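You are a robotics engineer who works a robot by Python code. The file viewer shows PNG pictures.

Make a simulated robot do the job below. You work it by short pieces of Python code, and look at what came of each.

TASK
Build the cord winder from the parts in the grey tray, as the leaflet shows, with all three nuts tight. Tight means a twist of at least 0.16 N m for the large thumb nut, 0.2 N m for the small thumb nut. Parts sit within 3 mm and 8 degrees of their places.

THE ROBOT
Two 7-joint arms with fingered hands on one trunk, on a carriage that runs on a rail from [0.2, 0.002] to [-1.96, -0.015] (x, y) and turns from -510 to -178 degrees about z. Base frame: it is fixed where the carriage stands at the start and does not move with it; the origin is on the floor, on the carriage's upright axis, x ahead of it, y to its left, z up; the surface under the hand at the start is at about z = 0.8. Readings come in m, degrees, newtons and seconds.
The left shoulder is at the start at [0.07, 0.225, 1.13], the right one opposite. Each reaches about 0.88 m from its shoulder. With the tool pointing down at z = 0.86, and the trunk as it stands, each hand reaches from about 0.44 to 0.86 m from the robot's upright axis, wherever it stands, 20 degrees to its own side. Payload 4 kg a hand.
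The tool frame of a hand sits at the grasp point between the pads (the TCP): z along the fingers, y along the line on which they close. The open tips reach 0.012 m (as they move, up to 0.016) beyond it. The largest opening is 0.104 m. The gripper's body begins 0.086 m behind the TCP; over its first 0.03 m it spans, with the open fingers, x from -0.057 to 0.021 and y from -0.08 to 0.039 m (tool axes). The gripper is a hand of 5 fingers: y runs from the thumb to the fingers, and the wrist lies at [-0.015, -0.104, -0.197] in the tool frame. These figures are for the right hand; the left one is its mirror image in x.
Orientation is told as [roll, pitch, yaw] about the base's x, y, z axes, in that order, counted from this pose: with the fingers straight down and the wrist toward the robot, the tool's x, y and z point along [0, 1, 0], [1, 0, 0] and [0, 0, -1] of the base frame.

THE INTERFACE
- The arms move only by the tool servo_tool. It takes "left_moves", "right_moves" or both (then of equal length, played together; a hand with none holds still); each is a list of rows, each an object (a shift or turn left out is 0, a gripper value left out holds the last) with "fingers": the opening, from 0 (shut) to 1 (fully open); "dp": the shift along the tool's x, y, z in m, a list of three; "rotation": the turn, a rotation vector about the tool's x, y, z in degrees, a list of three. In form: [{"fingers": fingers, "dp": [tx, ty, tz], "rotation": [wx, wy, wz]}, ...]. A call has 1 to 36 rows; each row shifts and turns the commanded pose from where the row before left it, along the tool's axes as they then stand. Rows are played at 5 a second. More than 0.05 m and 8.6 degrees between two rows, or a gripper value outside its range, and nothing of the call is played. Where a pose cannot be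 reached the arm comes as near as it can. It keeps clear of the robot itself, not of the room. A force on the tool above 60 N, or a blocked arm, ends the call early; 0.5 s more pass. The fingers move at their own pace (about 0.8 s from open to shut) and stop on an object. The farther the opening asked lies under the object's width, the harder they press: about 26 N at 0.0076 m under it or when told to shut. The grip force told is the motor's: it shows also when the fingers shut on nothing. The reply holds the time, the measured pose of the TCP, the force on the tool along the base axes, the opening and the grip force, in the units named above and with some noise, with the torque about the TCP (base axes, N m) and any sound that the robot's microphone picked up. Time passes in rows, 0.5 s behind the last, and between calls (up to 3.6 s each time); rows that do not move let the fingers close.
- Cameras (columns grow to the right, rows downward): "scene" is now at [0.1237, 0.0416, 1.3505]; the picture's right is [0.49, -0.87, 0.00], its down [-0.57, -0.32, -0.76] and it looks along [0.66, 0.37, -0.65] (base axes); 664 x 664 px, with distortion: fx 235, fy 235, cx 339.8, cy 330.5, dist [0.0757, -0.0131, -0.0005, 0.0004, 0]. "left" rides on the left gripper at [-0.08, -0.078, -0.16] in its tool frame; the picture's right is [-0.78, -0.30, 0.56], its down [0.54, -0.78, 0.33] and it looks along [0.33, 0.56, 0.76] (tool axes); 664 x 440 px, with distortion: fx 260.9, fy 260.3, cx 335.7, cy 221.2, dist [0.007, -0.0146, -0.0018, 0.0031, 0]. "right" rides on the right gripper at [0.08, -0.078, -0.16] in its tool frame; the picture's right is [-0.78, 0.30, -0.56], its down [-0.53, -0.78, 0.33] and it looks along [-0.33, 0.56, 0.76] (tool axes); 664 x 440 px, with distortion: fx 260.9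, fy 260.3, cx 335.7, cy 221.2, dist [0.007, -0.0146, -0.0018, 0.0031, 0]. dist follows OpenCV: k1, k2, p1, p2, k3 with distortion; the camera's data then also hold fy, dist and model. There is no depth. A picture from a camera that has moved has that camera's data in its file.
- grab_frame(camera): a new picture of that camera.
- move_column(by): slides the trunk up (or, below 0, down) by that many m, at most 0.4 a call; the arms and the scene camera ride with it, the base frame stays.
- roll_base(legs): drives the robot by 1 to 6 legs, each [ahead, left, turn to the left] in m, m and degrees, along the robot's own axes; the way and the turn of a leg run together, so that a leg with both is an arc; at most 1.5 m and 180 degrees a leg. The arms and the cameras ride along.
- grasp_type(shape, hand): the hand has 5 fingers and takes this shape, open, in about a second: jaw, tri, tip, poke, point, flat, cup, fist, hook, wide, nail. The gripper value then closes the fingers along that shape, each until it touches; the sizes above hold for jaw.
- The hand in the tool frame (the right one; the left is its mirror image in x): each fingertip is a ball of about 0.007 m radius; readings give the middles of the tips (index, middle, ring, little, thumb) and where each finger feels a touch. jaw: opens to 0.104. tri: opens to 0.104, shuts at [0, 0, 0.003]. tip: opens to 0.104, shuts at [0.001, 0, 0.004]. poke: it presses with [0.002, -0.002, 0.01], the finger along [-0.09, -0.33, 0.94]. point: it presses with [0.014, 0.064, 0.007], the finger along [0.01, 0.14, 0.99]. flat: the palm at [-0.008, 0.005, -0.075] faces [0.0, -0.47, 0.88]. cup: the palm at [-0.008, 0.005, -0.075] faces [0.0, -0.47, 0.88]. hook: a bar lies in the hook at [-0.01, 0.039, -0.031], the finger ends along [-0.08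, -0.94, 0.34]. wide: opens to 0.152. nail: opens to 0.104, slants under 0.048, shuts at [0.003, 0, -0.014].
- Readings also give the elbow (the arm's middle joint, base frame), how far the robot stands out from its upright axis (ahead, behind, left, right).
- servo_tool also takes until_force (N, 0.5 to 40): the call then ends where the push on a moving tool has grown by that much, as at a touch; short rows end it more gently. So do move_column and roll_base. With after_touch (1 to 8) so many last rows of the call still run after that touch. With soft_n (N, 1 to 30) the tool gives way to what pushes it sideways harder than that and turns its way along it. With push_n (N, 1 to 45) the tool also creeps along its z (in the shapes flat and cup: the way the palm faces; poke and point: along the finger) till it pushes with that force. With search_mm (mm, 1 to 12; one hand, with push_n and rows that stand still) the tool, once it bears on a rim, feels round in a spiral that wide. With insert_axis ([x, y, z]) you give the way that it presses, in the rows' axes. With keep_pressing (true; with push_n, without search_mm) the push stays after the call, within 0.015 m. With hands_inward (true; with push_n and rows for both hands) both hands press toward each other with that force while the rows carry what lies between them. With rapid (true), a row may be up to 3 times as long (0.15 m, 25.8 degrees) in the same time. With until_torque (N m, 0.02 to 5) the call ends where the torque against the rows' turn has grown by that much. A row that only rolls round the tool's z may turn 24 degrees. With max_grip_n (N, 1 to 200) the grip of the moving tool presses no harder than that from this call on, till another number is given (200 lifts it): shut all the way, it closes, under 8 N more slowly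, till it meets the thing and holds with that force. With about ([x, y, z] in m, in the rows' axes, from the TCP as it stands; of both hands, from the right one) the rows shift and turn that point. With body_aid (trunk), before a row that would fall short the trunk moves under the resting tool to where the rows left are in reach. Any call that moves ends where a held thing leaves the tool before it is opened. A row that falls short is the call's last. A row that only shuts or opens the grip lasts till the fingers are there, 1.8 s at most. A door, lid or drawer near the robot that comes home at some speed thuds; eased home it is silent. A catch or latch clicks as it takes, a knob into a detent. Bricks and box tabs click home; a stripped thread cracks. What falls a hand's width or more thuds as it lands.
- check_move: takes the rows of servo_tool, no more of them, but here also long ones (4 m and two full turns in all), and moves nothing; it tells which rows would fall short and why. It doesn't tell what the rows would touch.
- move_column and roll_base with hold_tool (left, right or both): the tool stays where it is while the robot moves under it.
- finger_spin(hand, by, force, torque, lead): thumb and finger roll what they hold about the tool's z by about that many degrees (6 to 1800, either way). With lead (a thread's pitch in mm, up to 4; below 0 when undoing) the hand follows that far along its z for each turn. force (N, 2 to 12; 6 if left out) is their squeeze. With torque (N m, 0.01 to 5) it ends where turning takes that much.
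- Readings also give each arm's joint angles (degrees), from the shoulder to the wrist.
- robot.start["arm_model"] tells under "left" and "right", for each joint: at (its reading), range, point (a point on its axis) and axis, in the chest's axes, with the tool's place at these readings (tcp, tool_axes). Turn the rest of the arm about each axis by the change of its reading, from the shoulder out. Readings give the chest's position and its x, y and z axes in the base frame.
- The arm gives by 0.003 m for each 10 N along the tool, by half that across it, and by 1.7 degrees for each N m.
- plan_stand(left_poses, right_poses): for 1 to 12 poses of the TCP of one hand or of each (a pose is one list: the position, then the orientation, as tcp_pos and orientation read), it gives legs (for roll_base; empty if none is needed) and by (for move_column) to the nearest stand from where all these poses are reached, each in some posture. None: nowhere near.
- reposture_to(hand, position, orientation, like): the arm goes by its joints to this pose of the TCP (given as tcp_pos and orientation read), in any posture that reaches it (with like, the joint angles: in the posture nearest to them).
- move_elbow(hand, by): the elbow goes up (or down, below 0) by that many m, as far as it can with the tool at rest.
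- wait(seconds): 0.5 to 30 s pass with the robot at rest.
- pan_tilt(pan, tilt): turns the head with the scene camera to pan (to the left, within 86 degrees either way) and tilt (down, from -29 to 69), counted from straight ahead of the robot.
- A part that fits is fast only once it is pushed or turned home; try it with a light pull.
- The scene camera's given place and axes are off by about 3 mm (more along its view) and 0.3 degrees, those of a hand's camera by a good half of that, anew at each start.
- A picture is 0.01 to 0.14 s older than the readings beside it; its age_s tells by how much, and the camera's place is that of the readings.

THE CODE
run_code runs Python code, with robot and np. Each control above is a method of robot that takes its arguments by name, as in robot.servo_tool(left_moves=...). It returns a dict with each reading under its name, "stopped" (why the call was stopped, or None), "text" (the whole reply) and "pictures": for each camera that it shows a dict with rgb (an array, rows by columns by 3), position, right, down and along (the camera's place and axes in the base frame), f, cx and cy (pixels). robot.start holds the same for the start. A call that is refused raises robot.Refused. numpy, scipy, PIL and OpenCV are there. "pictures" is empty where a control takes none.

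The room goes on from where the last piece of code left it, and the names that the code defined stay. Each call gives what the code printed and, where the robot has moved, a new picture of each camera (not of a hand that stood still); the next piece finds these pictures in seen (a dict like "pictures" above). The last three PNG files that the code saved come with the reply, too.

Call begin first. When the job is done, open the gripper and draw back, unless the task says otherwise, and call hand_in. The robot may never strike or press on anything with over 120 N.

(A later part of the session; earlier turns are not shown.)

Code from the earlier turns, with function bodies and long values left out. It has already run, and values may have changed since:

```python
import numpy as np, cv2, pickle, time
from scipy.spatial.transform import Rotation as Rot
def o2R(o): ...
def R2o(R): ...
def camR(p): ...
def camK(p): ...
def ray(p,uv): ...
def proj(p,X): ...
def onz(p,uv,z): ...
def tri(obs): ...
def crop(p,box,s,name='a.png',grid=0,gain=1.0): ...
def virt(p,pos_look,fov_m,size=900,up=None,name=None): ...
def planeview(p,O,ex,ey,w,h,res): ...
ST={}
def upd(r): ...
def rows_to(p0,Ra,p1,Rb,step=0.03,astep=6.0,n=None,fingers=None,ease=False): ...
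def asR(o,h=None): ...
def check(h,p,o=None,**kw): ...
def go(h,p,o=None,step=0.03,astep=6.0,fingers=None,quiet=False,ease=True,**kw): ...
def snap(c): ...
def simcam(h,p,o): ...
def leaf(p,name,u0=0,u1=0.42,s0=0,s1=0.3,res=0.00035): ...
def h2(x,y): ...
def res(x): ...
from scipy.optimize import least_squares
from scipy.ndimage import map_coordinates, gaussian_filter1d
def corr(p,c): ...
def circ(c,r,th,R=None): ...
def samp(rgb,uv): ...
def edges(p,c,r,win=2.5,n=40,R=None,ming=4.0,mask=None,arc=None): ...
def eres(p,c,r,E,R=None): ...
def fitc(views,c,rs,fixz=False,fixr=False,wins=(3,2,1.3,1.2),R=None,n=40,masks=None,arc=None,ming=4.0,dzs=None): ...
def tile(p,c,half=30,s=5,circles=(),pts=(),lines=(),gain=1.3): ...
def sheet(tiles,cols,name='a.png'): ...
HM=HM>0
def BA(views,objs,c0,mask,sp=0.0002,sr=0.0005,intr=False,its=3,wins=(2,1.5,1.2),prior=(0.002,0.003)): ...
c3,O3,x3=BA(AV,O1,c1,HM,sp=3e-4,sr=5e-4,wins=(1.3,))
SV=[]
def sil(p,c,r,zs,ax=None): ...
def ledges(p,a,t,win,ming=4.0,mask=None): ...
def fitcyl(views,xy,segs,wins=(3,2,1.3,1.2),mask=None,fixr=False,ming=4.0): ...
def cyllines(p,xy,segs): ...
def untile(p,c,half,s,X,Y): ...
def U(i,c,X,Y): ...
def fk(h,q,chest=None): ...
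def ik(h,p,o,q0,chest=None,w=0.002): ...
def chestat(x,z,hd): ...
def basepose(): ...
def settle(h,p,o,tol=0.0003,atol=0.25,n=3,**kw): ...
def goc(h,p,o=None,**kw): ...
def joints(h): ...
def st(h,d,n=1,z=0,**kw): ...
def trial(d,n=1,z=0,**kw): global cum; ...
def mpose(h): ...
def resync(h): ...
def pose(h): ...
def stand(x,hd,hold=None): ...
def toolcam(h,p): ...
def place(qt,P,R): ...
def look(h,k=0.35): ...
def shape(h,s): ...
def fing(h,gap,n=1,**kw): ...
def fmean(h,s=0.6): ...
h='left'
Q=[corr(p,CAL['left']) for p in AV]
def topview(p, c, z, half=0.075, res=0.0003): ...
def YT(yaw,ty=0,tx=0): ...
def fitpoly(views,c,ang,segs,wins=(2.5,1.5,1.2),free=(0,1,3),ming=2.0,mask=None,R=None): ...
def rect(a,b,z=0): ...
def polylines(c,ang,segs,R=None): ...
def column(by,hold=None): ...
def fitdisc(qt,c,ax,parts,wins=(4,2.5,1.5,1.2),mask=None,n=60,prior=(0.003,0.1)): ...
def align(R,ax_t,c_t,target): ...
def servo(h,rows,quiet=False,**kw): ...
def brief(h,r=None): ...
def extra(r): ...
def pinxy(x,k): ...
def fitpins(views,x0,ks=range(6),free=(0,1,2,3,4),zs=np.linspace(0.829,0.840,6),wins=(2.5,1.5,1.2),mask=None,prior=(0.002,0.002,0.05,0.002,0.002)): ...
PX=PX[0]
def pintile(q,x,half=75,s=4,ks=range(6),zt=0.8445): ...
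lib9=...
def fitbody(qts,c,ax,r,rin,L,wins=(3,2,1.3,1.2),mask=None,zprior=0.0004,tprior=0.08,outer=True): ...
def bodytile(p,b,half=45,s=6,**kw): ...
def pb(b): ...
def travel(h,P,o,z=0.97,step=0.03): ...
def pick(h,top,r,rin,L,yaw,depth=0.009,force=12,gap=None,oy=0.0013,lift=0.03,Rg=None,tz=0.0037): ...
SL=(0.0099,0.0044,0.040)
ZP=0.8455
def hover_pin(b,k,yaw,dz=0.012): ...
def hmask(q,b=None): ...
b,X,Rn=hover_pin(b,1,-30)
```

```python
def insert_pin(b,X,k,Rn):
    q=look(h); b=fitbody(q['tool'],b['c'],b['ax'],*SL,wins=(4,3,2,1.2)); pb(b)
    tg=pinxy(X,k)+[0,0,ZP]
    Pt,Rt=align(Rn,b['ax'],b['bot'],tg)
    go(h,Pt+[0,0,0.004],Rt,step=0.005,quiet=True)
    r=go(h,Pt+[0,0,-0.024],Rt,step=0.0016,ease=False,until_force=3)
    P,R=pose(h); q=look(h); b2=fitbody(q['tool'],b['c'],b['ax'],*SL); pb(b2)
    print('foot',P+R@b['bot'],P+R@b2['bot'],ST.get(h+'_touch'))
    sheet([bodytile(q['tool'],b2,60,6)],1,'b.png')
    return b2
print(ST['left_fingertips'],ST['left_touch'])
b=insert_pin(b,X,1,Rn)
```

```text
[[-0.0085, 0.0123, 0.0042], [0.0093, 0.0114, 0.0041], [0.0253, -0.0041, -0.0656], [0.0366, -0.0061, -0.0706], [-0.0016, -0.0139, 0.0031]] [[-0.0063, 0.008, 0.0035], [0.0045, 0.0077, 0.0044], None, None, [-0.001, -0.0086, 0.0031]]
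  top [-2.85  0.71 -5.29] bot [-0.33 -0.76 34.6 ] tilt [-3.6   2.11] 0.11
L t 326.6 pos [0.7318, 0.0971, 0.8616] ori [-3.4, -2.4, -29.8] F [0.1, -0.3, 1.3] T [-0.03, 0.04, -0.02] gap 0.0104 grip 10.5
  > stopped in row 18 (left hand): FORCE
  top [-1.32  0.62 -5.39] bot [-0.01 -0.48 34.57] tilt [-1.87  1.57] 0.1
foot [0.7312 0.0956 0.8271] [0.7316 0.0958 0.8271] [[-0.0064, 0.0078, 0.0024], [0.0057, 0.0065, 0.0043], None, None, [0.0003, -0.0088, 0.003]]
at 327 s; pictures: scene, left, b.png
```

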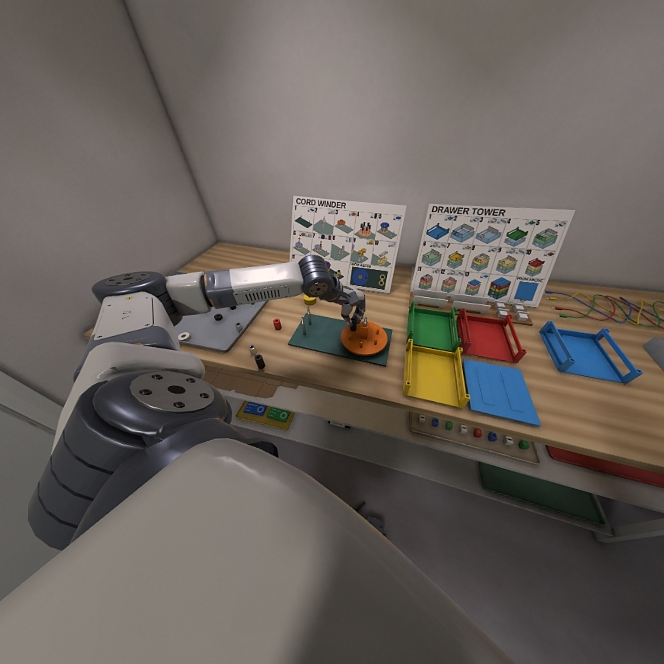

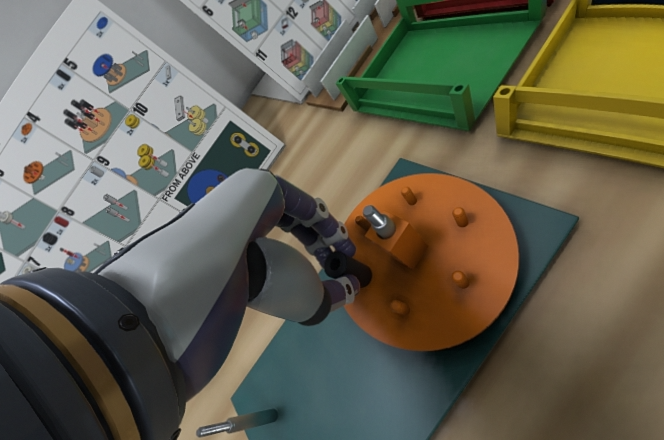

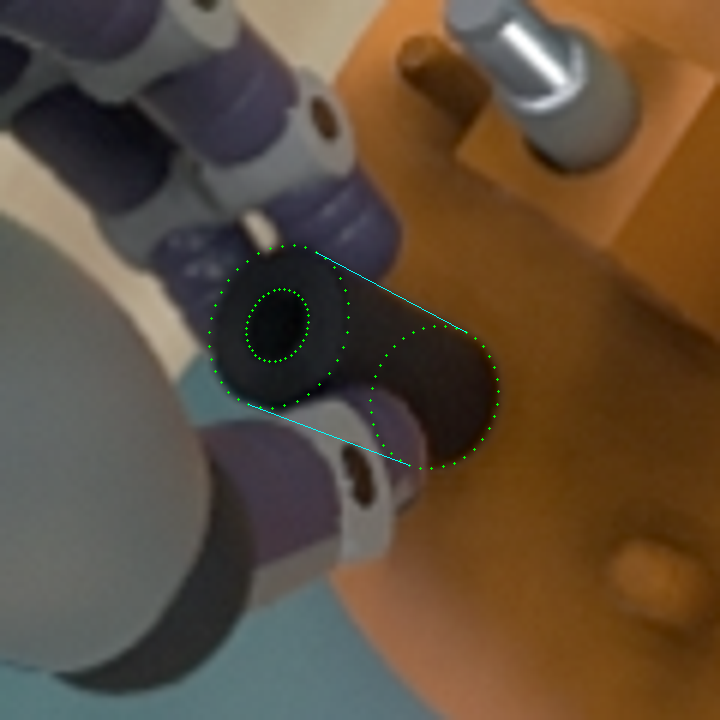

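```python
def arc(h,cen,deg,step=4.0,**kw):
    P,R=pose(h); n=int(np.ceil(abs(deg)/step)); w=np.r_[0.3,0.7,np.ones(max(n-1,0)),0.7,0.3]; w=w/w.sum()*deg
    ab=R.T@(np.r_[cen[:2],P[2]]-P); ax=R.T@[0,0,1.]
    rows=[{'rotation':[float(v) for v in ax*a]} for a in w]
    return servo(h,rows,about=[float(v) for v in ab],**kw)
def release_up(h,gap,z=0.95,step=0.012):
    fing(h,gap,2,quiet=True); P,R=pose(h)
    go(h,P+[0,0,0.02],R,step=0.005,quiet=True); go(h,[P[0],P[1],z],R,step=step)
P,R=pose(h); go(h,P+[0,0,0.0012],R,quiet=True)
r=arc(h,X,-60,until_force=5); joints(h)
release_up(h,0.030,0.93)
goc(h,[0.73,0.10,0.93],[0,0,-40],quiet=True)
q=look(h); x=fitpins([q],PX,ks=range(1,6),free=(0,1,2),mask=HM,wins=(5,3,2,1.2)); print(x,np.degrees(x[0][2]))
bs=fitbody(q,pinxy(x[0],0)+[0,0,0.866],[0,0,1],*SL,zprior=0.003); pb(bs)
sheet([pintile(q,x[0],90,4),bodytile(q,bs,60,6)],2)
```

```text
L t 331.2 pos [0.7542, 0.058, 0.863] ori [-3.5, -2.1, -90.2] F [-2.0, 0.6, -0.8] T [0.0, 0.03, 0.02] gap 0.0105 grip 11.8
   j [54.6, 56.4, -47.9, 77.6, 102.2, -75.1, -53.4] elbow [0.5198, 0.3504, 1.0241] out [0.648, 2.101, 0.574, 1.094]
L t 336.3 pos [0.7554, 0.0569, 0.9305] ori [-3.5, -2.1, -90.2] F [0.2, -0.3, -0.5] T [0.04, -0.01, 0.03] gap 0.0314 grip 0.1
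(array([0.7088, 0.0564, 0.0036, 0.0441, 0.0039]), 0.09, 62) 0.20378431595302038
  top [752.7   56.89 865.53] bot [752.91  56.78 825.53] tilt [-0.3   0.16] 0.09
at 339 s; pictures: scene, left, a.png
```

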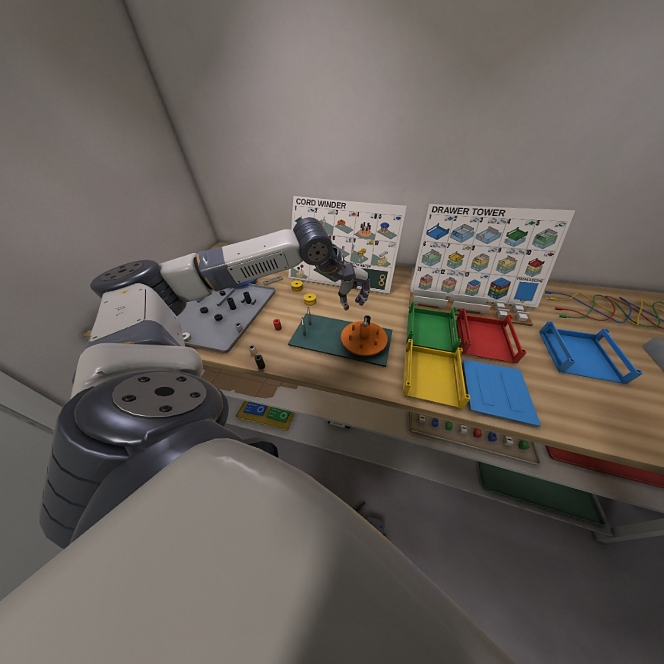

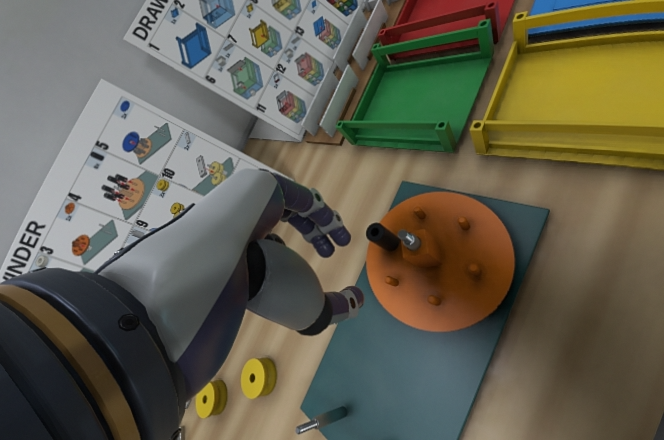

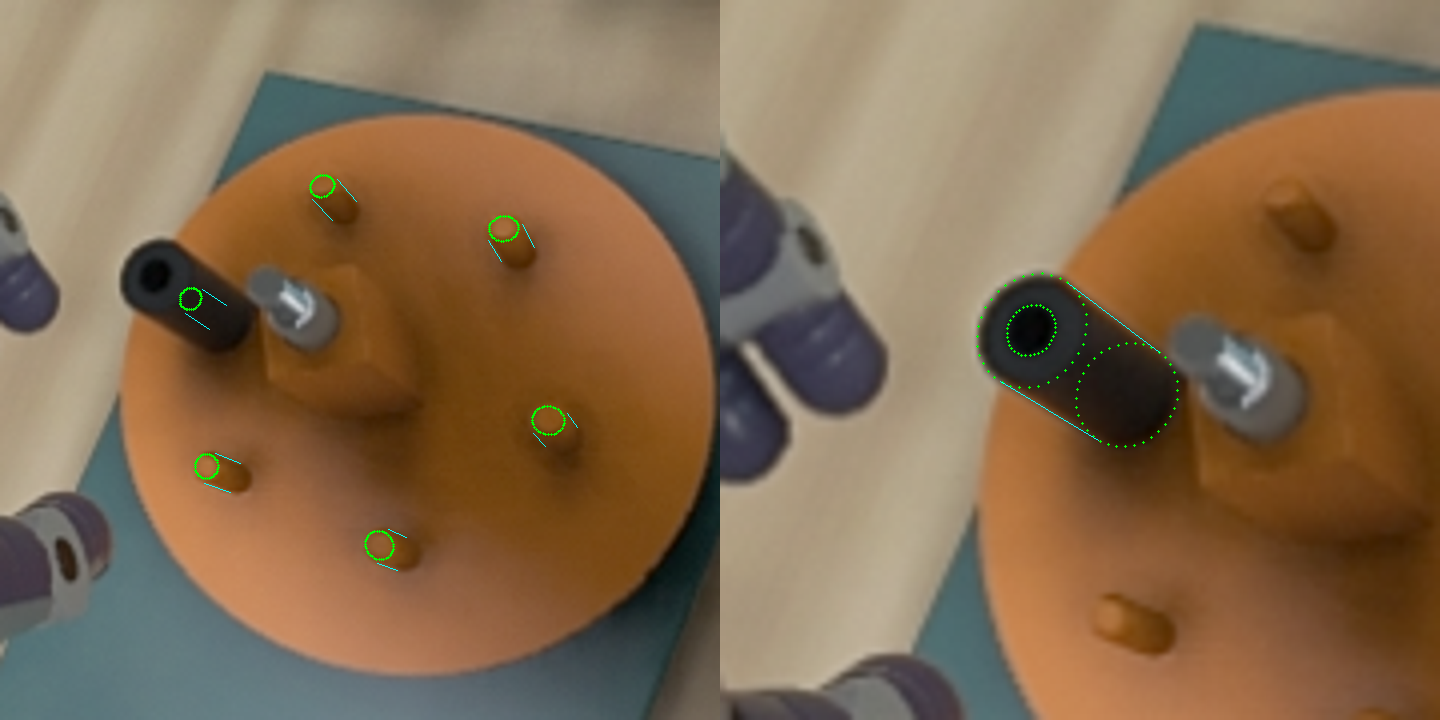

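```python
PX[:2]=[0.7088,0.0567]; PX[2]=x[0][2]
def meas_pins(q,b,x0,ks,wins=(3,2,1.2)):
    m=hmask(q,b)
    rim=fitc([q],[x0[0],x0[1],0.8257],[0.0704],fixz=True,fixr=True,masks=[m],n=60,wins=(2.5,1.5))
    x=np.array(x0); x[:2]=(rim[0][:2]+PX[:2])/2
    x=fitpins([q],x,ks=ks,free=(0,1,2),mask=m,wins=wins,prior=(0.0002,0.0002,0.05,1,1))
    print('  rim',rim[0][:2],'pins',x[0][:2],round(np.degrees(x[0][2]),2),x[1:]); return x[0]
def do_sleeve(b,ks,turn=-60):
    global PX
    k=1; Rn=o2R([0,0,-30]); tg=pinxy(PX,k)+[0,0,ZP]
    Pt,Rt=align(Rn,b['ax'],b['bot'],tg+[0,0,0.04])
    travel(h,Pt,Rt,z=0.96); q1=look(h)
    b=fitbody(q1['tool'],b['c'],b['ax'],*SL,wins=(4,3,2,1.2)); pb(b)
    x1=meas_pins(q1,b,PX,ks)
    Pt,Rt=align(Rn,b['ax'],b['bot'],pinxy(x1,k)+[0,0,ZP+0.022])
    go(h,Pt,Rt,step=0.01,quiet=True); q2=look(h)
    b=fitbody(q2['tool'],b['c'],b['ax'],*SL,wins=(4,3,2,1.2)); pb(b)
    x2=meas_pins(q2,b,x1,ks); X=(x1+x2)/2
    sheet([pintile(q1,x1,90,3,ks),pintile(q2,x2,90,3,ks),bodytile(q2['tool'],b,45,6)],3)
    if b['med']>0.3 or np.linalg.norm(pinxy(x1,1)-pinxy(x2,1))>0.0018: raise RuntimeError('doubt')
    Pt,Rt=align(Rn,b['ax'],b['bot'],pinxy(X,k)+[0,0,ZP+0.008]); go(h,Pt,Rt,step=0.008,quiet=True)
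    b=insert_pin(b,X,k,Rn); P,R=pose(h)
    if (P+R@b['bot'])[2]>0.8295: globals()['bb']=b; globals()['XX']=X; raise RuntimeError('not down')
    finish_sleeve(X,turn)
def finish_sleeve(X,turn=-60):
    P,R=pose(h); go(h,P+[0,0,0.0012],R,quiet=True)
    if turn: r=arc(h,PX,turn-np.degrees(X[2]),until_force=5)
    release_up(h,0.030,0.93); PX[2]=0
    goc(h,[0.73,0.10,0.935],[0,0,-40],quiet=True); q=look(h); sheet([pintile(q,PX,100,4)],1,'c.png')
for n,yaw in (('s2',20),('s3',25),('s3',40)):
    print(n,yaw,check(h,O3[n][0]-[0,0,0.005],[0,0,yaw]).split('\n')[0][:150])
b=pick(h,[0.7517,0.534,0.8428],*SL,yaw=20,force=8)
do_sleeve(b,[1,2,3,4,5])
```

```text
s2 20 every row is in reach
s3 25 every row is in reach
s3 40 every row is in reach
L t 347.4 pos [0.7494, 0.5353, 0.8888] ori [-0.1, 0.1, 20.0] F [-0.3, 0.5, 0.2] T [-0.03, 0.0, -0.03] gap 0.0359 grip 0.1
   j [50.2, 105.5, -72.2, 81.6, 83.4, -37.7, 32.9] elbow [0.3438, 0.5001, 1.1851] out [0.489, 2.101, 0.825, 1.094]
  top [752.12 533.67 842.8 ] bot [752.14 533.7  802.8 ] tilt [-0.03 -0.04] 0.13
  top [752.72 533.94 842.8 ] bot [752.77 534.08 802.8 ] tilt [-0.07 -0.19] 0.14
L t 353.7 pos [0.7514, 0.5349, 0.8376] ori [-0.1, 0.1, 19.9] F [0.0, 0.7, 0.6] T [-0.01, -0.03, 0.02] gap 0.0122 grip 7.7
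  touch [[-0.005, 0.0099, 0.0035], [0.0061, 0.0082, 0.0039], None, None, [-0.0013, -0.0095, 0.0033]]
  top [-0.91  1.32 -5.27] bot [-0.18  0.59 34.72] tilt [-1.04  1.03] 0.12
L t 355.7 pos [0.7509, 0.5338, 0.868] ori [0.0, 0.1, 19.9] F [-0.5, 0.4, -0.1] T [-0.05, -0.01, 0.02] gap 0.0129 grip 7.8
  top [-0.47  0.7  -5.28] bot [-0.41  1.02 34.71] tilt [-0.08 -0.45] 0.13
L t 363.2 pos [0.7299, 0.0944, 0.92] ori [0.0, 0.7, -29.9] F [0.1, -0.4, 0.1] T [0.01, 0.0, 0.0] gap 0.013 grip 7.6
   j [53.5, 73.2, -50.2, 112.2, 63.4, -66.7, 32.9] elbow [0.4714, 0.4249, 1.0784] out [0.594, 2.101, 0.62, 1.094]
  top [ 0.01  1.09 -5.28] bot [-0.46  0.93 34.72] tilt [0.66 0.23] 0.11
  rim [0.7089 0.057 ] pins [0.709  0.0569] 0.2 (0.07, 59)
  top [-0.44  0.87 -5.27] bot [-0.79  0.94 34.73] tilt [ 0.5  -0.11] 0.11
  rim [0.7096 0.0572] pins [0.7096 0.0571] 0.36 (0.08, 59)
  top [-0.42  0.88 -5.26] bot [-0.75  0.96 34.74] tilt [ 0.48 -0.13] 0.09
L t 370.7 pos [0.7304, 0.0974, 0.861] ori [0.7, 0.0, -29.9] F [0.1, 0.2, 0.8] T [0.04, 0.02, 0.01] gap 0.0126 grip 8.2
  > stopped in row 17 (left hand): FORCE
  top [-0.68  0.96 -5.25] bot [-1.33  1.11 34.74] tilt [ 0.92 -0.21] 0.1
foot [0.7312 0.0954 0.8263] [0.731  0.0948 0.8262] [[-0.0044, 0.0092, 0.0038], [0.006, 0.0081, 0.0045], None, None, [-0.0007, -0.0089, 0.0035]]
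L t 375.4 pos [0.753, 0.0576, 0.8628] ori [0.7, 0.2, -90.1] F [-1.0, 0.4, 0.0] T [-0.02, 0.0, -0.01] gap 0.012 grip 8.4
L t 380.3 pos [0.7535, 0.0575, 0.9296] ori [0.8, 0.1, -90.1] F [0.8, -0.3, 0.6] T [-0.01, 0.02, 0.01] gap 0.0296 grip 0.0
at 383 s; pictures: scene, left, a.png, b.png, c.png
```

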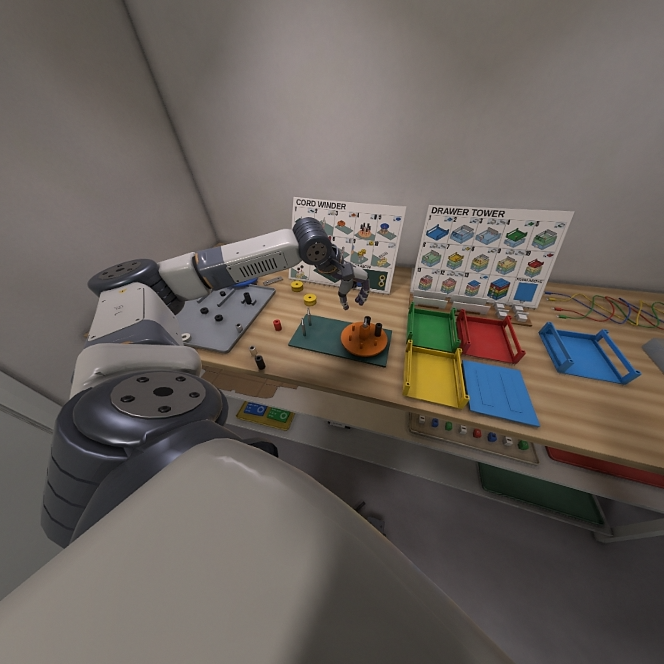

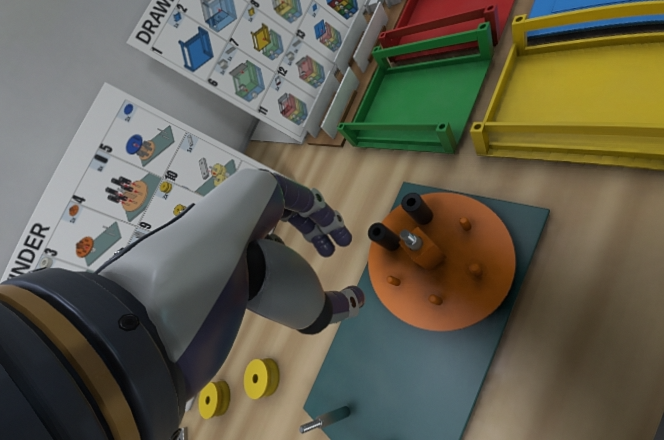

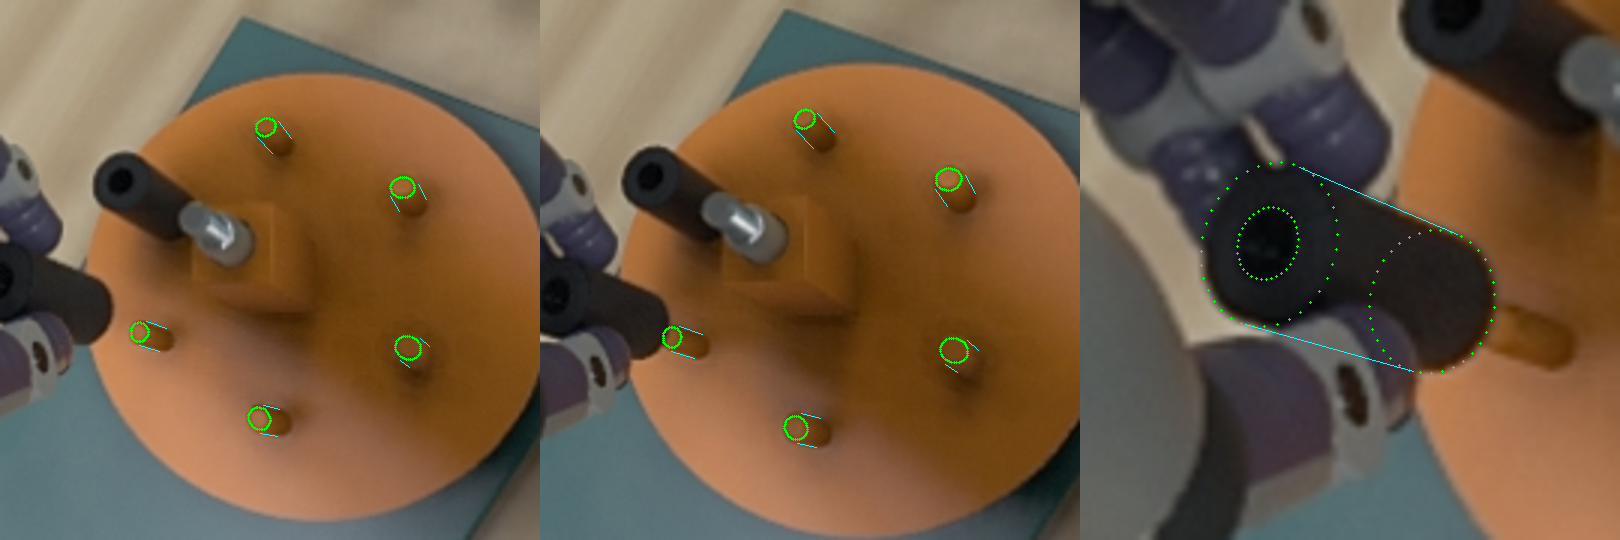

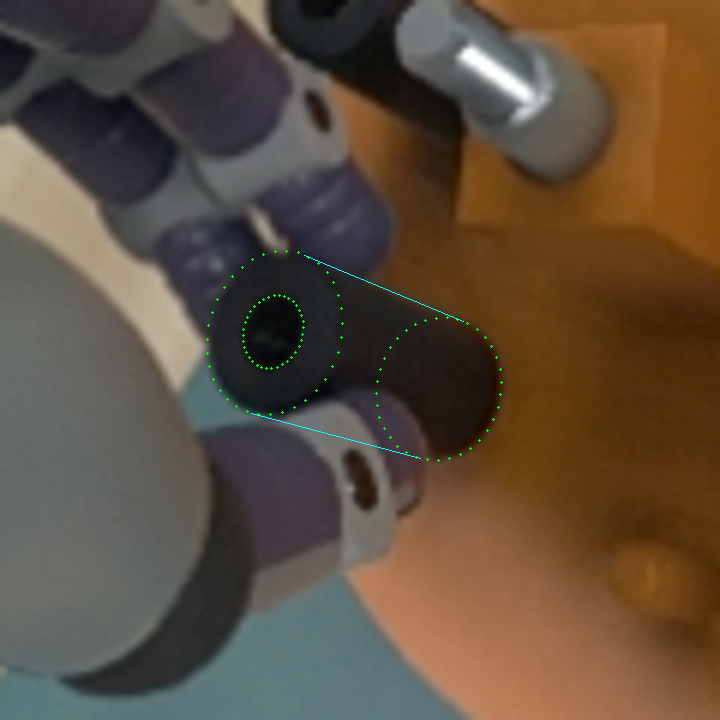

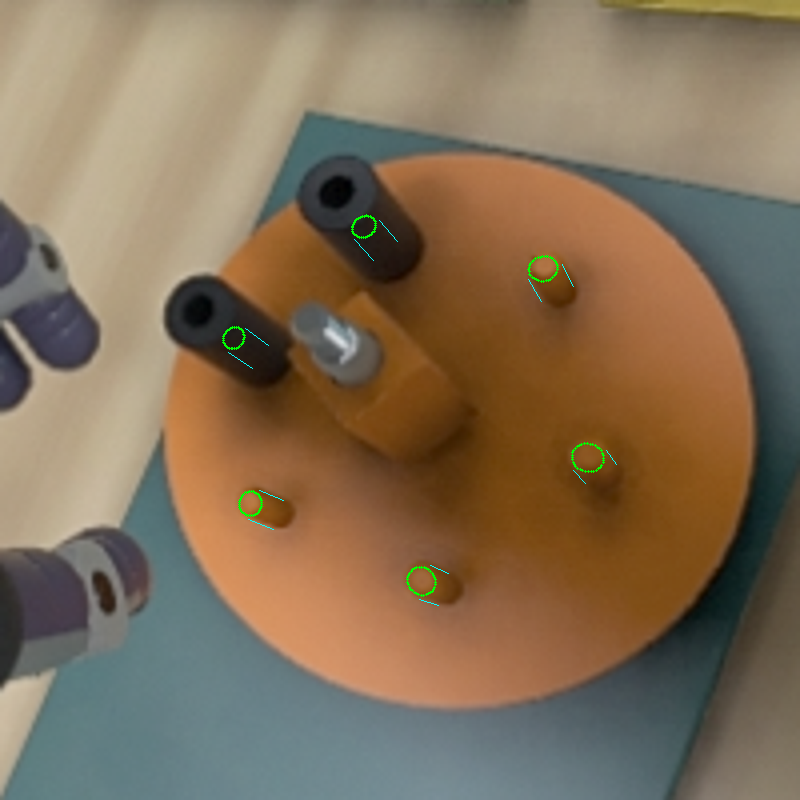

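```python
b=pick(h,[0.7972,0.4994,0.8428],*SL,yaw=20,force=8)
do_sleeve(b,[1,2,3,4])
s4=tri([(SV[0],(487,414)),(Q[10],h2(1277,766))]); print(s4, onz(SV[0],(487,414),0.839), onz(Q[10],h2(1277,766),0.839))
```

```text
L t 391.0 pos [0.7969, 0.4998, 0.8887] ori [-0.1, 0.2, 19.9] F [-0.3, -0.5, 0.1] T [0.01, 0.0, 0.01] gap 0.035 grip 0.0
   j [50.0, 97.2, -64.2, 77.1, 76.8, -45.3, 35.8] elbow [0.379, 0.489, 1.1527] out [0.489, 2.101, 0.813, 1.094]
  top [797.31 499.44 842.8 ] bot [797.31 499.45 802.8 ] tilt [-0.01 -0.02] 0.12
  top [797.54 499.83 842.8 ] bot [797.56 499.85 802.8 ] tilt [-0.03 -0.02] 0.15
L t 397.0 pos [0.7953, 0.4995, 0.8374] ori [-0.1, 0.1, 19.9] F [-0.3, 0.0, 0.4] T [0.0, 0.01, 0.04] gap 0.0114 grip 7.6
  touch [[-0.0058, 0.0096, 0.0042], [0.0048, 0.007, 0.0039], None, None, [-0.0011, -0.0082, 0.0035]]
  top [-2.34  1.64 -5.37] bot [-0.8   1.06 34.59] tilt [-2.2   0.83] 0.17
L t 399.0 pos [0.7952, 0.4976, 0.8663] ori [-0.2, 0.1, 19.9] F [-0.8, -0.6, -0.2] T [0.0, -0.01, 0.0] gap 0.0125 grip 8.2
  top [-2.24  1.17 -5.38] bot [-2.3   1.13 34.62] tilt [0.08 0.06] 0.09
L t 406.2 pos [0.7303, 0.0993, 0.9198] ori [0.1, 0.1, -30.1] F [0.5, 0.1, -1.4] T [0.02, 0.02, 0.0] gap 0.0122 grip 7.7
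   j [54.5, 74.5, -51.6, 112.5, 64.2, -65.1, 32.5] elbow [0.4723, 0.427, 1.0799] out [0.592, 2.101, 0.622, 1.094]
  top [-2.13  1.17 -5.38] bot [-2.    1.09 34.62] tilt [-0.19  0.11] 0.07
  rim [0.7094 0.057 ] pins [0.7093 0.0569] -0.16 (0.07, 49)
  top [-2.45  1.13 -5.38] bot [-2.07  1.13 34.62] tilt [-0.55 -0.  ] 0.06
  rim [0.7092 0.0569] pins [0.7092 0.0569] -0.22 (0.09, 48)
  top [-2.49  1.16 -5.37] bot [-2.02  1.17 34.63] tilt [-0.67 -0.01] 0.07
L t 413.5 pos [0.7311, 0.0977, 0.86] ori [-0.7, 0.2, -30.1] F [-0.2, 0.0, -0.2] T [0.03, 0.05, -0.01] gap 0.0122 grip 7.7
  > stopped in row 18 (left hand): FORCE
  top [-2.09  1.12 -5.37] bot [-2.29  1.1  34.63] tilt [0.29 0.03] 0.07
foot [0.7315 0.0951 0.8254] [0.7313 0.0949 0.8254] [[-0.0057, 0.0084, 0.0036], [0.0049, 0.0068, 0.005], None, None, [0.0001, -0.0091, 0.0044]]
L t 418.0 pos [0.756, 0.0573, 0.8622] ori [-0.4, -0.1, -90.1] F [0.6, -0.2, 1.4] T [0.0, 0.01, -0.01] gap 0.0118 grip 8.0
L t 423.4 pos [0.7547, 0.0574, 0.9293] ori [-0.4, 0.0, -90.0] F [0.0, 0.0, 0.2] T [0.0, -0.01, 0.02] gap 0.0287 grip 0.0
(array([0.5475, 0.3181, 0.8341]), [1.47, 1.47]) [0.5494 0.3173 0.839 ] [0.5474 0.3189 0.839 ]
at 426 s; pictures: scene, a.png, b.png, c.png
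```

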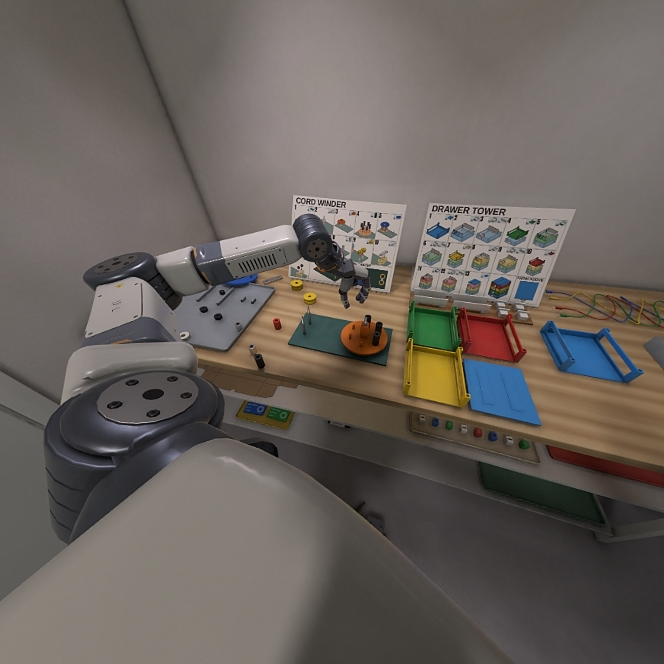

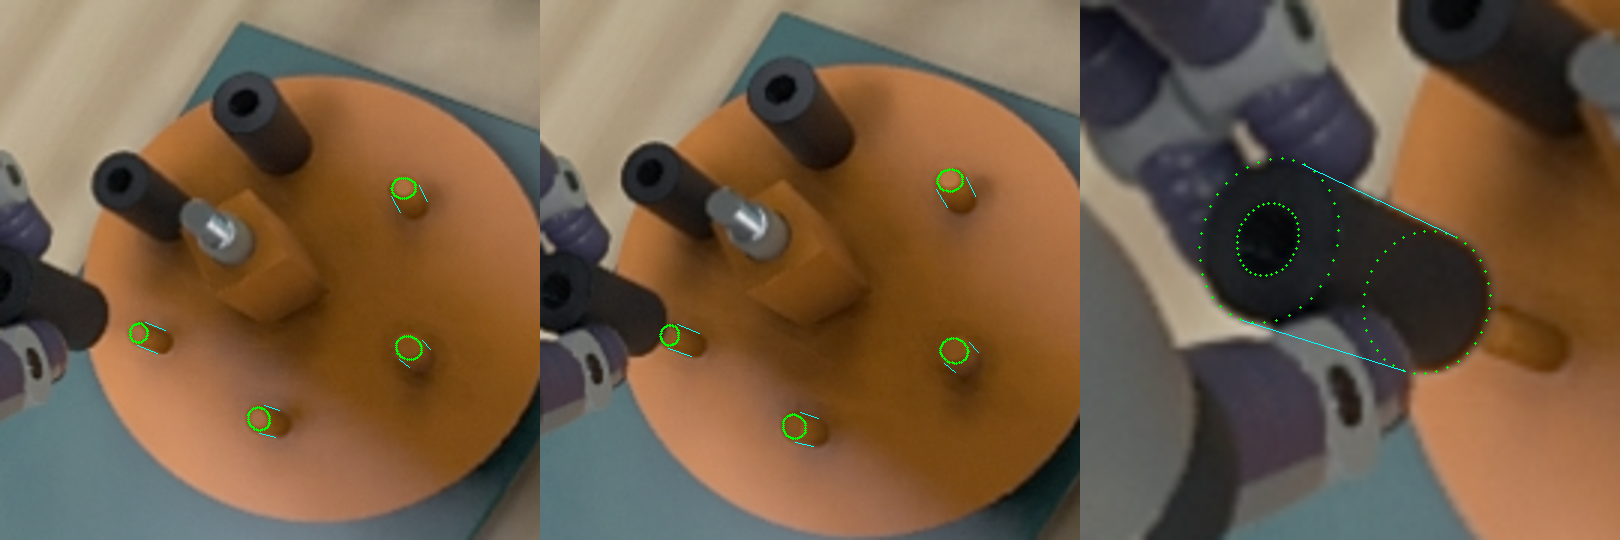

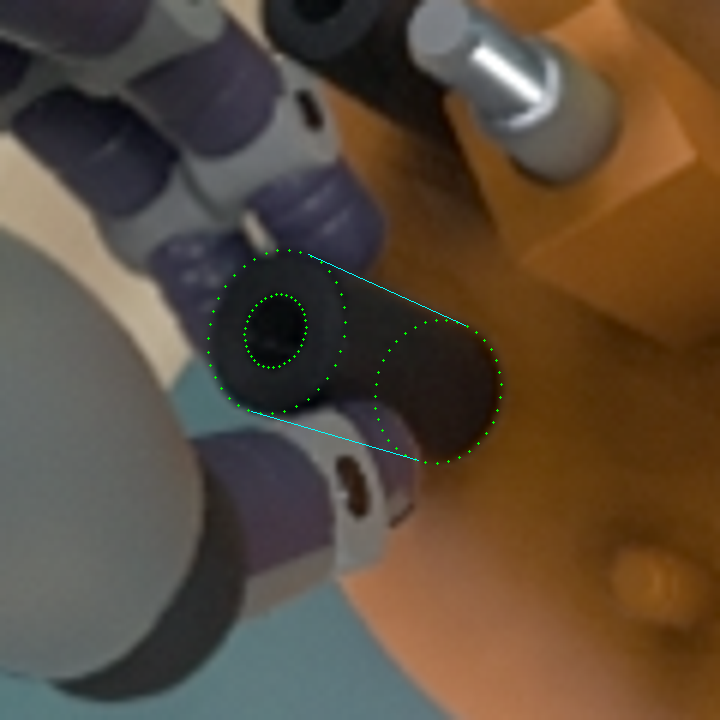

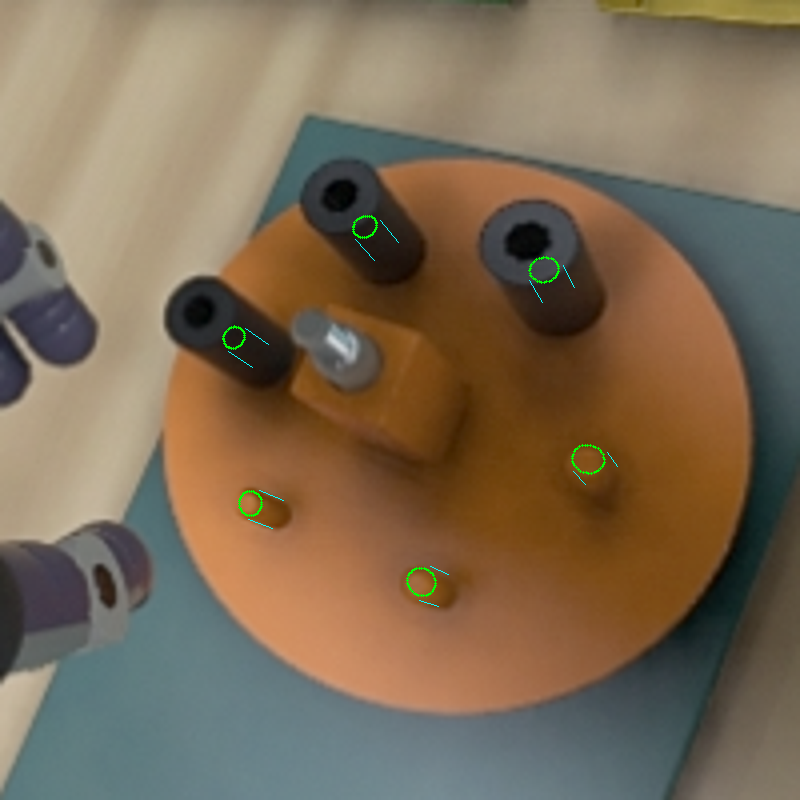

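```python
s4=fitbody([SV[0],SV[2],Q[10]],[0.548,0.318,0.8388],[0,0,1],*SL,wins=(5,3,2,1.2),zprior=0.003,tprior=0.001); pb(s4)
for yaw in (-50,-30,0):
    print(yaw,check(h,s4['c']-[0,0,0.005],[0,0,yaw]).split('\n')[0][:150])
goc(h,[0.66,0.2,0.96],[0,0,-40],quiet=True)
b=pick(h,np.r_[s4['c'][:2],0.8388],*SL,yaw=-40,force=8)
```

```text
top [547.5  318.66 838.59] bot [547.51 318.68 798.59] tilt [-0.01 -0.02] 0.29
-50 every row is in reach
-30 every row is in reach
0 every row is in reach
L t 433.5 pos [0.5473, 0.3179, 0.8842] ori [0.2, 0.1, -40.1] F [-1.0, -1.0, -0.2] T [0.01, -0.01, 0.03] gap 0.0367 grip 0.2
   j [67.3, 128.9, -89.9, 128.7, 106.9, -32.5, -26.6] elbow [0.2, 0.5029, 1.2074] out [0.489, 2.101, 0.573, 1.094]
  top [547.4  318.59 838.8 ] bot [547.41 318.59 798.8 ] tilt [-0.02  0.01] 0.11
  top [547.4  318.35 838.8 ] bot [547.44 318.35 798.8 ] tilt [-0.05  0.  ] 0.17
L t 439.5 pos [0.5462, 0.3179, 0.8341] ori [0.2, 0.1, -40.1] F [-0.1, 0.0, 0.3] T [-0.01, 0.0, 0.0] gap 0.0105 grip 5.3
  touch [[-0.0047, 0.0063, 0.0046], [0.0048, 0.007, 0.0032], None, None, [0.0, -0.0115, 0.0028]]
  top [ 0.86  3.37 -5.17] bot [-0.76 -2.65 34.34] tilt [2.31 8.66] 0.09
L t 441.6 pos [0.5471, 0.3205, 0.8646] ori [0.2, 0.1, -40.1] F [-0.2, 0.8, 0.7] T [-0.01, -0.03, -0.03] gap 0.0107 grip 5.6
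  top [ 2.51  2.55 -5.23] bot [-0.69 -2.99 34.25] tilt [4.59 7.96] 0.14
at 442 s; pictures: scene, left, a.png
```

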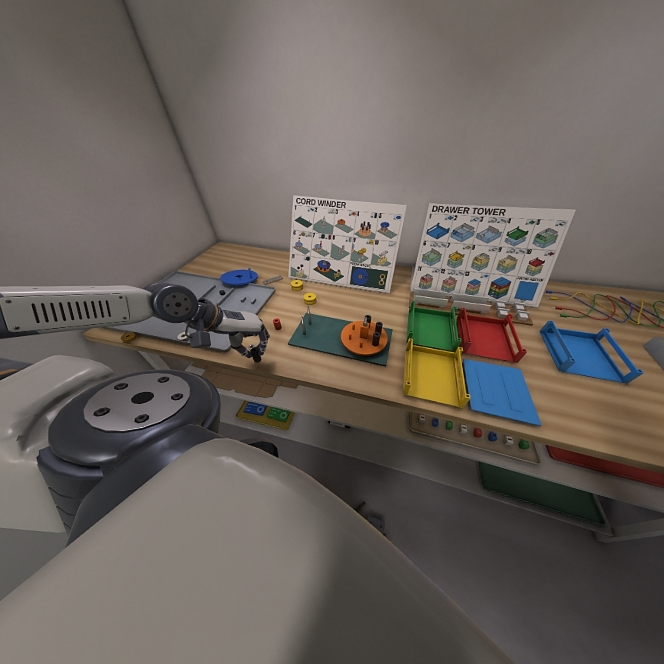

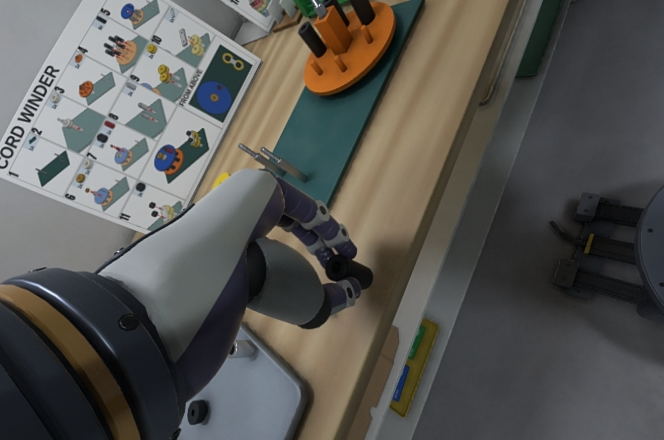

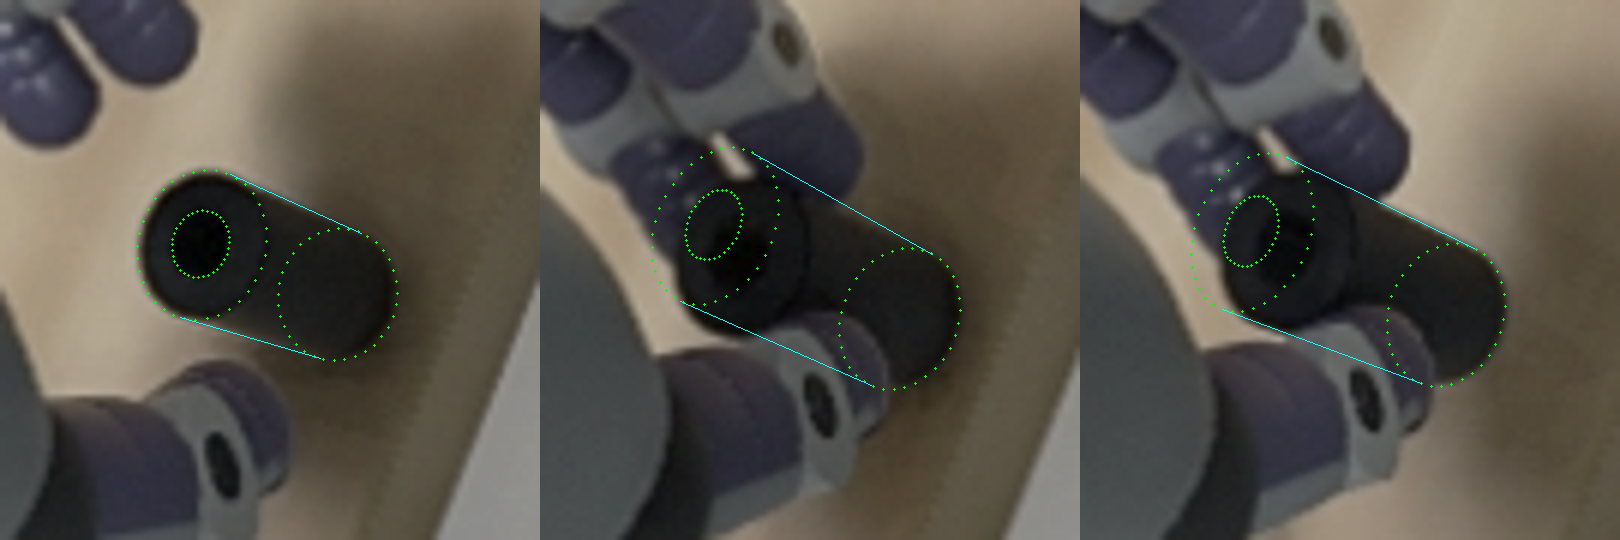

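```python
lib10=r'''
def bodyscore(p,b):
    g=p['rgb'].astype(float).mean(2); lg=np.log(g+6)
    def S(X): uv=proj(p,X); return map_coordinates(lg,[uv[:,1],uv[:,0]],order=1,mode='nearest')
    th=np.linspace(0,2*np.pi,32,endpoint=False); d=0.0008
    v=b['R'].T@(p['position']-b['c']); az=np.arctan2(v[1],v[0]); ta=az+np.linspace(-1.3,1.3,16)
    def E(c,r,t): return np.minimum(np.abs(S(circ(c,r+d,t,b['R']))-S(circ(c,r-d,t,b['R']))),0.35).mean()
    zs=-np.linspace(0.1,0.9,8)*b['L']
    e=np.minimum(np.abs(S(sil(p,b['c'],b['r']+d,zs,b['ax']))-S(sil(p,b['c'],b['r']-d,zs,b['ax']))),0.35).mean()
    return E(b['c'],b['r'],th)+(1.5*E(b['c'],b['rin'],th) if b['rin'] else 0)+E(b['bot'],b['r'],ta)+0.5*e
_fitbody=fitbody
def fitheld(p,c,ax,r,rin,L,span=0.003,**kw):
    kw.pop('wins',None); out=[]; ax=np.array(ax,float); ax/=np.linalg.norm(ax)
    u=np.cross(ax,[0,1,0.]); u/=np.linalg.norm(u); v=np.cross(ax,u)
    for dx,dy in ((0,0),(1,0),(-1,0),(0,1),(0,-1),(1,1),(-1,-1),(1,-1),(-1,1)):
        b=_fitbody(p,np.array(c)+span*(dx*u+dy*v),ax,r,rin,L,wins=(3,2,1.3),**kw); b['score']=bodyscore(p,b); out.append(b)
    return max(out,key=lambda b:b['score'])
def fitbody(qts,c,ax,r,rin,L,**kw):
    if isinstance(qts,dict) and np.linalg.norm(c)<0.1: return fitheld(qts,c,ax,r,rin,L,**kw)
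    return _fitbody(qts,c,ax,r,rin,L,**kw)
'''
open('lib10.py','w').write(lib10); exec(lib10)
q=look(h); t=time.time(); b=fitbody(q['tool'],[0,0,-0.0053],[0,0,-1],*SL); pb(b); print(b['score'],time.time()-t,ST['left_touch'],ST['left_fingertips'])
sheet([bodytile(q['tool'],b,45,8,gain=1.8)],1)
```

```text
top [-1.34 -1.99 -5.28] bot [-0.06 -2.16 34.7 ] tilt [-1.83  0.23] 0.1
1.3059884165091198 2.744478225708008 [[-0.0056, 0.0064, 0.0048], [0.0046, 0.0065, 0.0044], None, None, [0.0002, -0.0111, 0.0032]] [[-0.0089, 0.0102, 0.0042], [0.0098, 0.0111, 0.0044], [0.0254, -0.0044, -0.0646], [0.0361, -0.0063, -0.0706], [-0.0004, -0.0172, 0.0033]]
at 442 s; pictures: a.png
```

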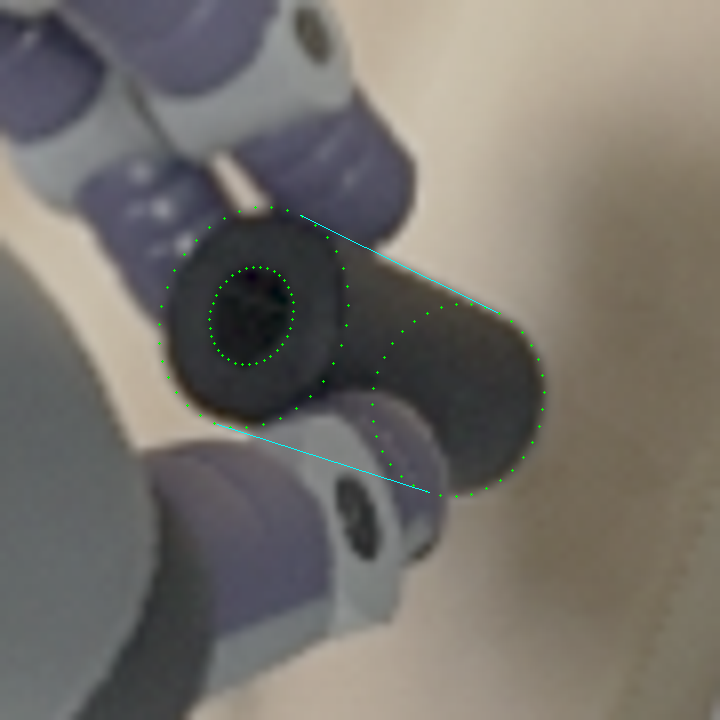

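```python
do_sleeve(b,[1,2,3])
```

```text
L t 448.0 pos [0.7321, 0.0947, 0.921] ori [-1.6, -0.1, -30.2] F [-0.2, 0.3, 0.0] T [0.0, -0.01, -0.01] gap 0.0114 grip 5.9
   j [58.8, 74.9, -55.4, 111.5, 66.9, -63.8, 32.5] elbow [0.4707, 0.4301, 1.0821] out [0.595, 2.101, 0.622, 1.094]
  top [-0.83 -2.21 -5.28] bot [-0.39 -2.1  34.71] tilt [-0.64 -0.15] 0.13
  rim [0.7088 0.0567] pins [0.709  0.0567] -1.11 (0.08, 39)
  top [-0.8  -2.13 -5.27] bot [-0.38 -2.09 34.73] tilt [-0.6  -0.06] 0.12
  rim [0.7087 0.0565] pins [0.7089 0.0565] -1.37 (0.11, 39)
  top [-0.83 -2.2  -5.26] bot [-0.34 -2.1  34.74] tilt [-0.69 -0.15] 0.12
L t 455.3 pos [0.7341, 0.0936, 0.862] ori [-0.3, 0.1, -30.1] F [0.3, -0.2, 0.8] T [-0.03, 0.02, -0.03] gap 0.0111 grip 8.3
  > stopped in row 17 (left hand): FORCE
  top [-0.62 -1.85 -5.25] bot [-0.37 -1.53 34.75] tilt [-0.36 -0.46] 0.11
foot [0.7318 0.0944 0.8273] [0.7323 0.094  0.8273] [[-0.005, 0.0063, 0.0042], [0.0051, 0.0066, 0.0041], None, None, [-0.0006, -0.0112, 0.003]]
L t 459.9 pos [0.7534, 0.0551, 0.8639] ori [-0.8, -0.1, -88.6] F [-0.7, -0.6, -0.1] T [0.01, 0.01, -0.01] gap 0.0109 grip 5.7
L t 464.8 pos [0.7528, 0.0558, 0.9304] ori [-0.7, -0.1, -88.5] F [0.0, -0.7, -0.2] T [-0.02, 0.01, -0.02] gap 0.0296 grip 0.0
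at 468 s; pictures: scene, left, a.png, b.png, c.png
```

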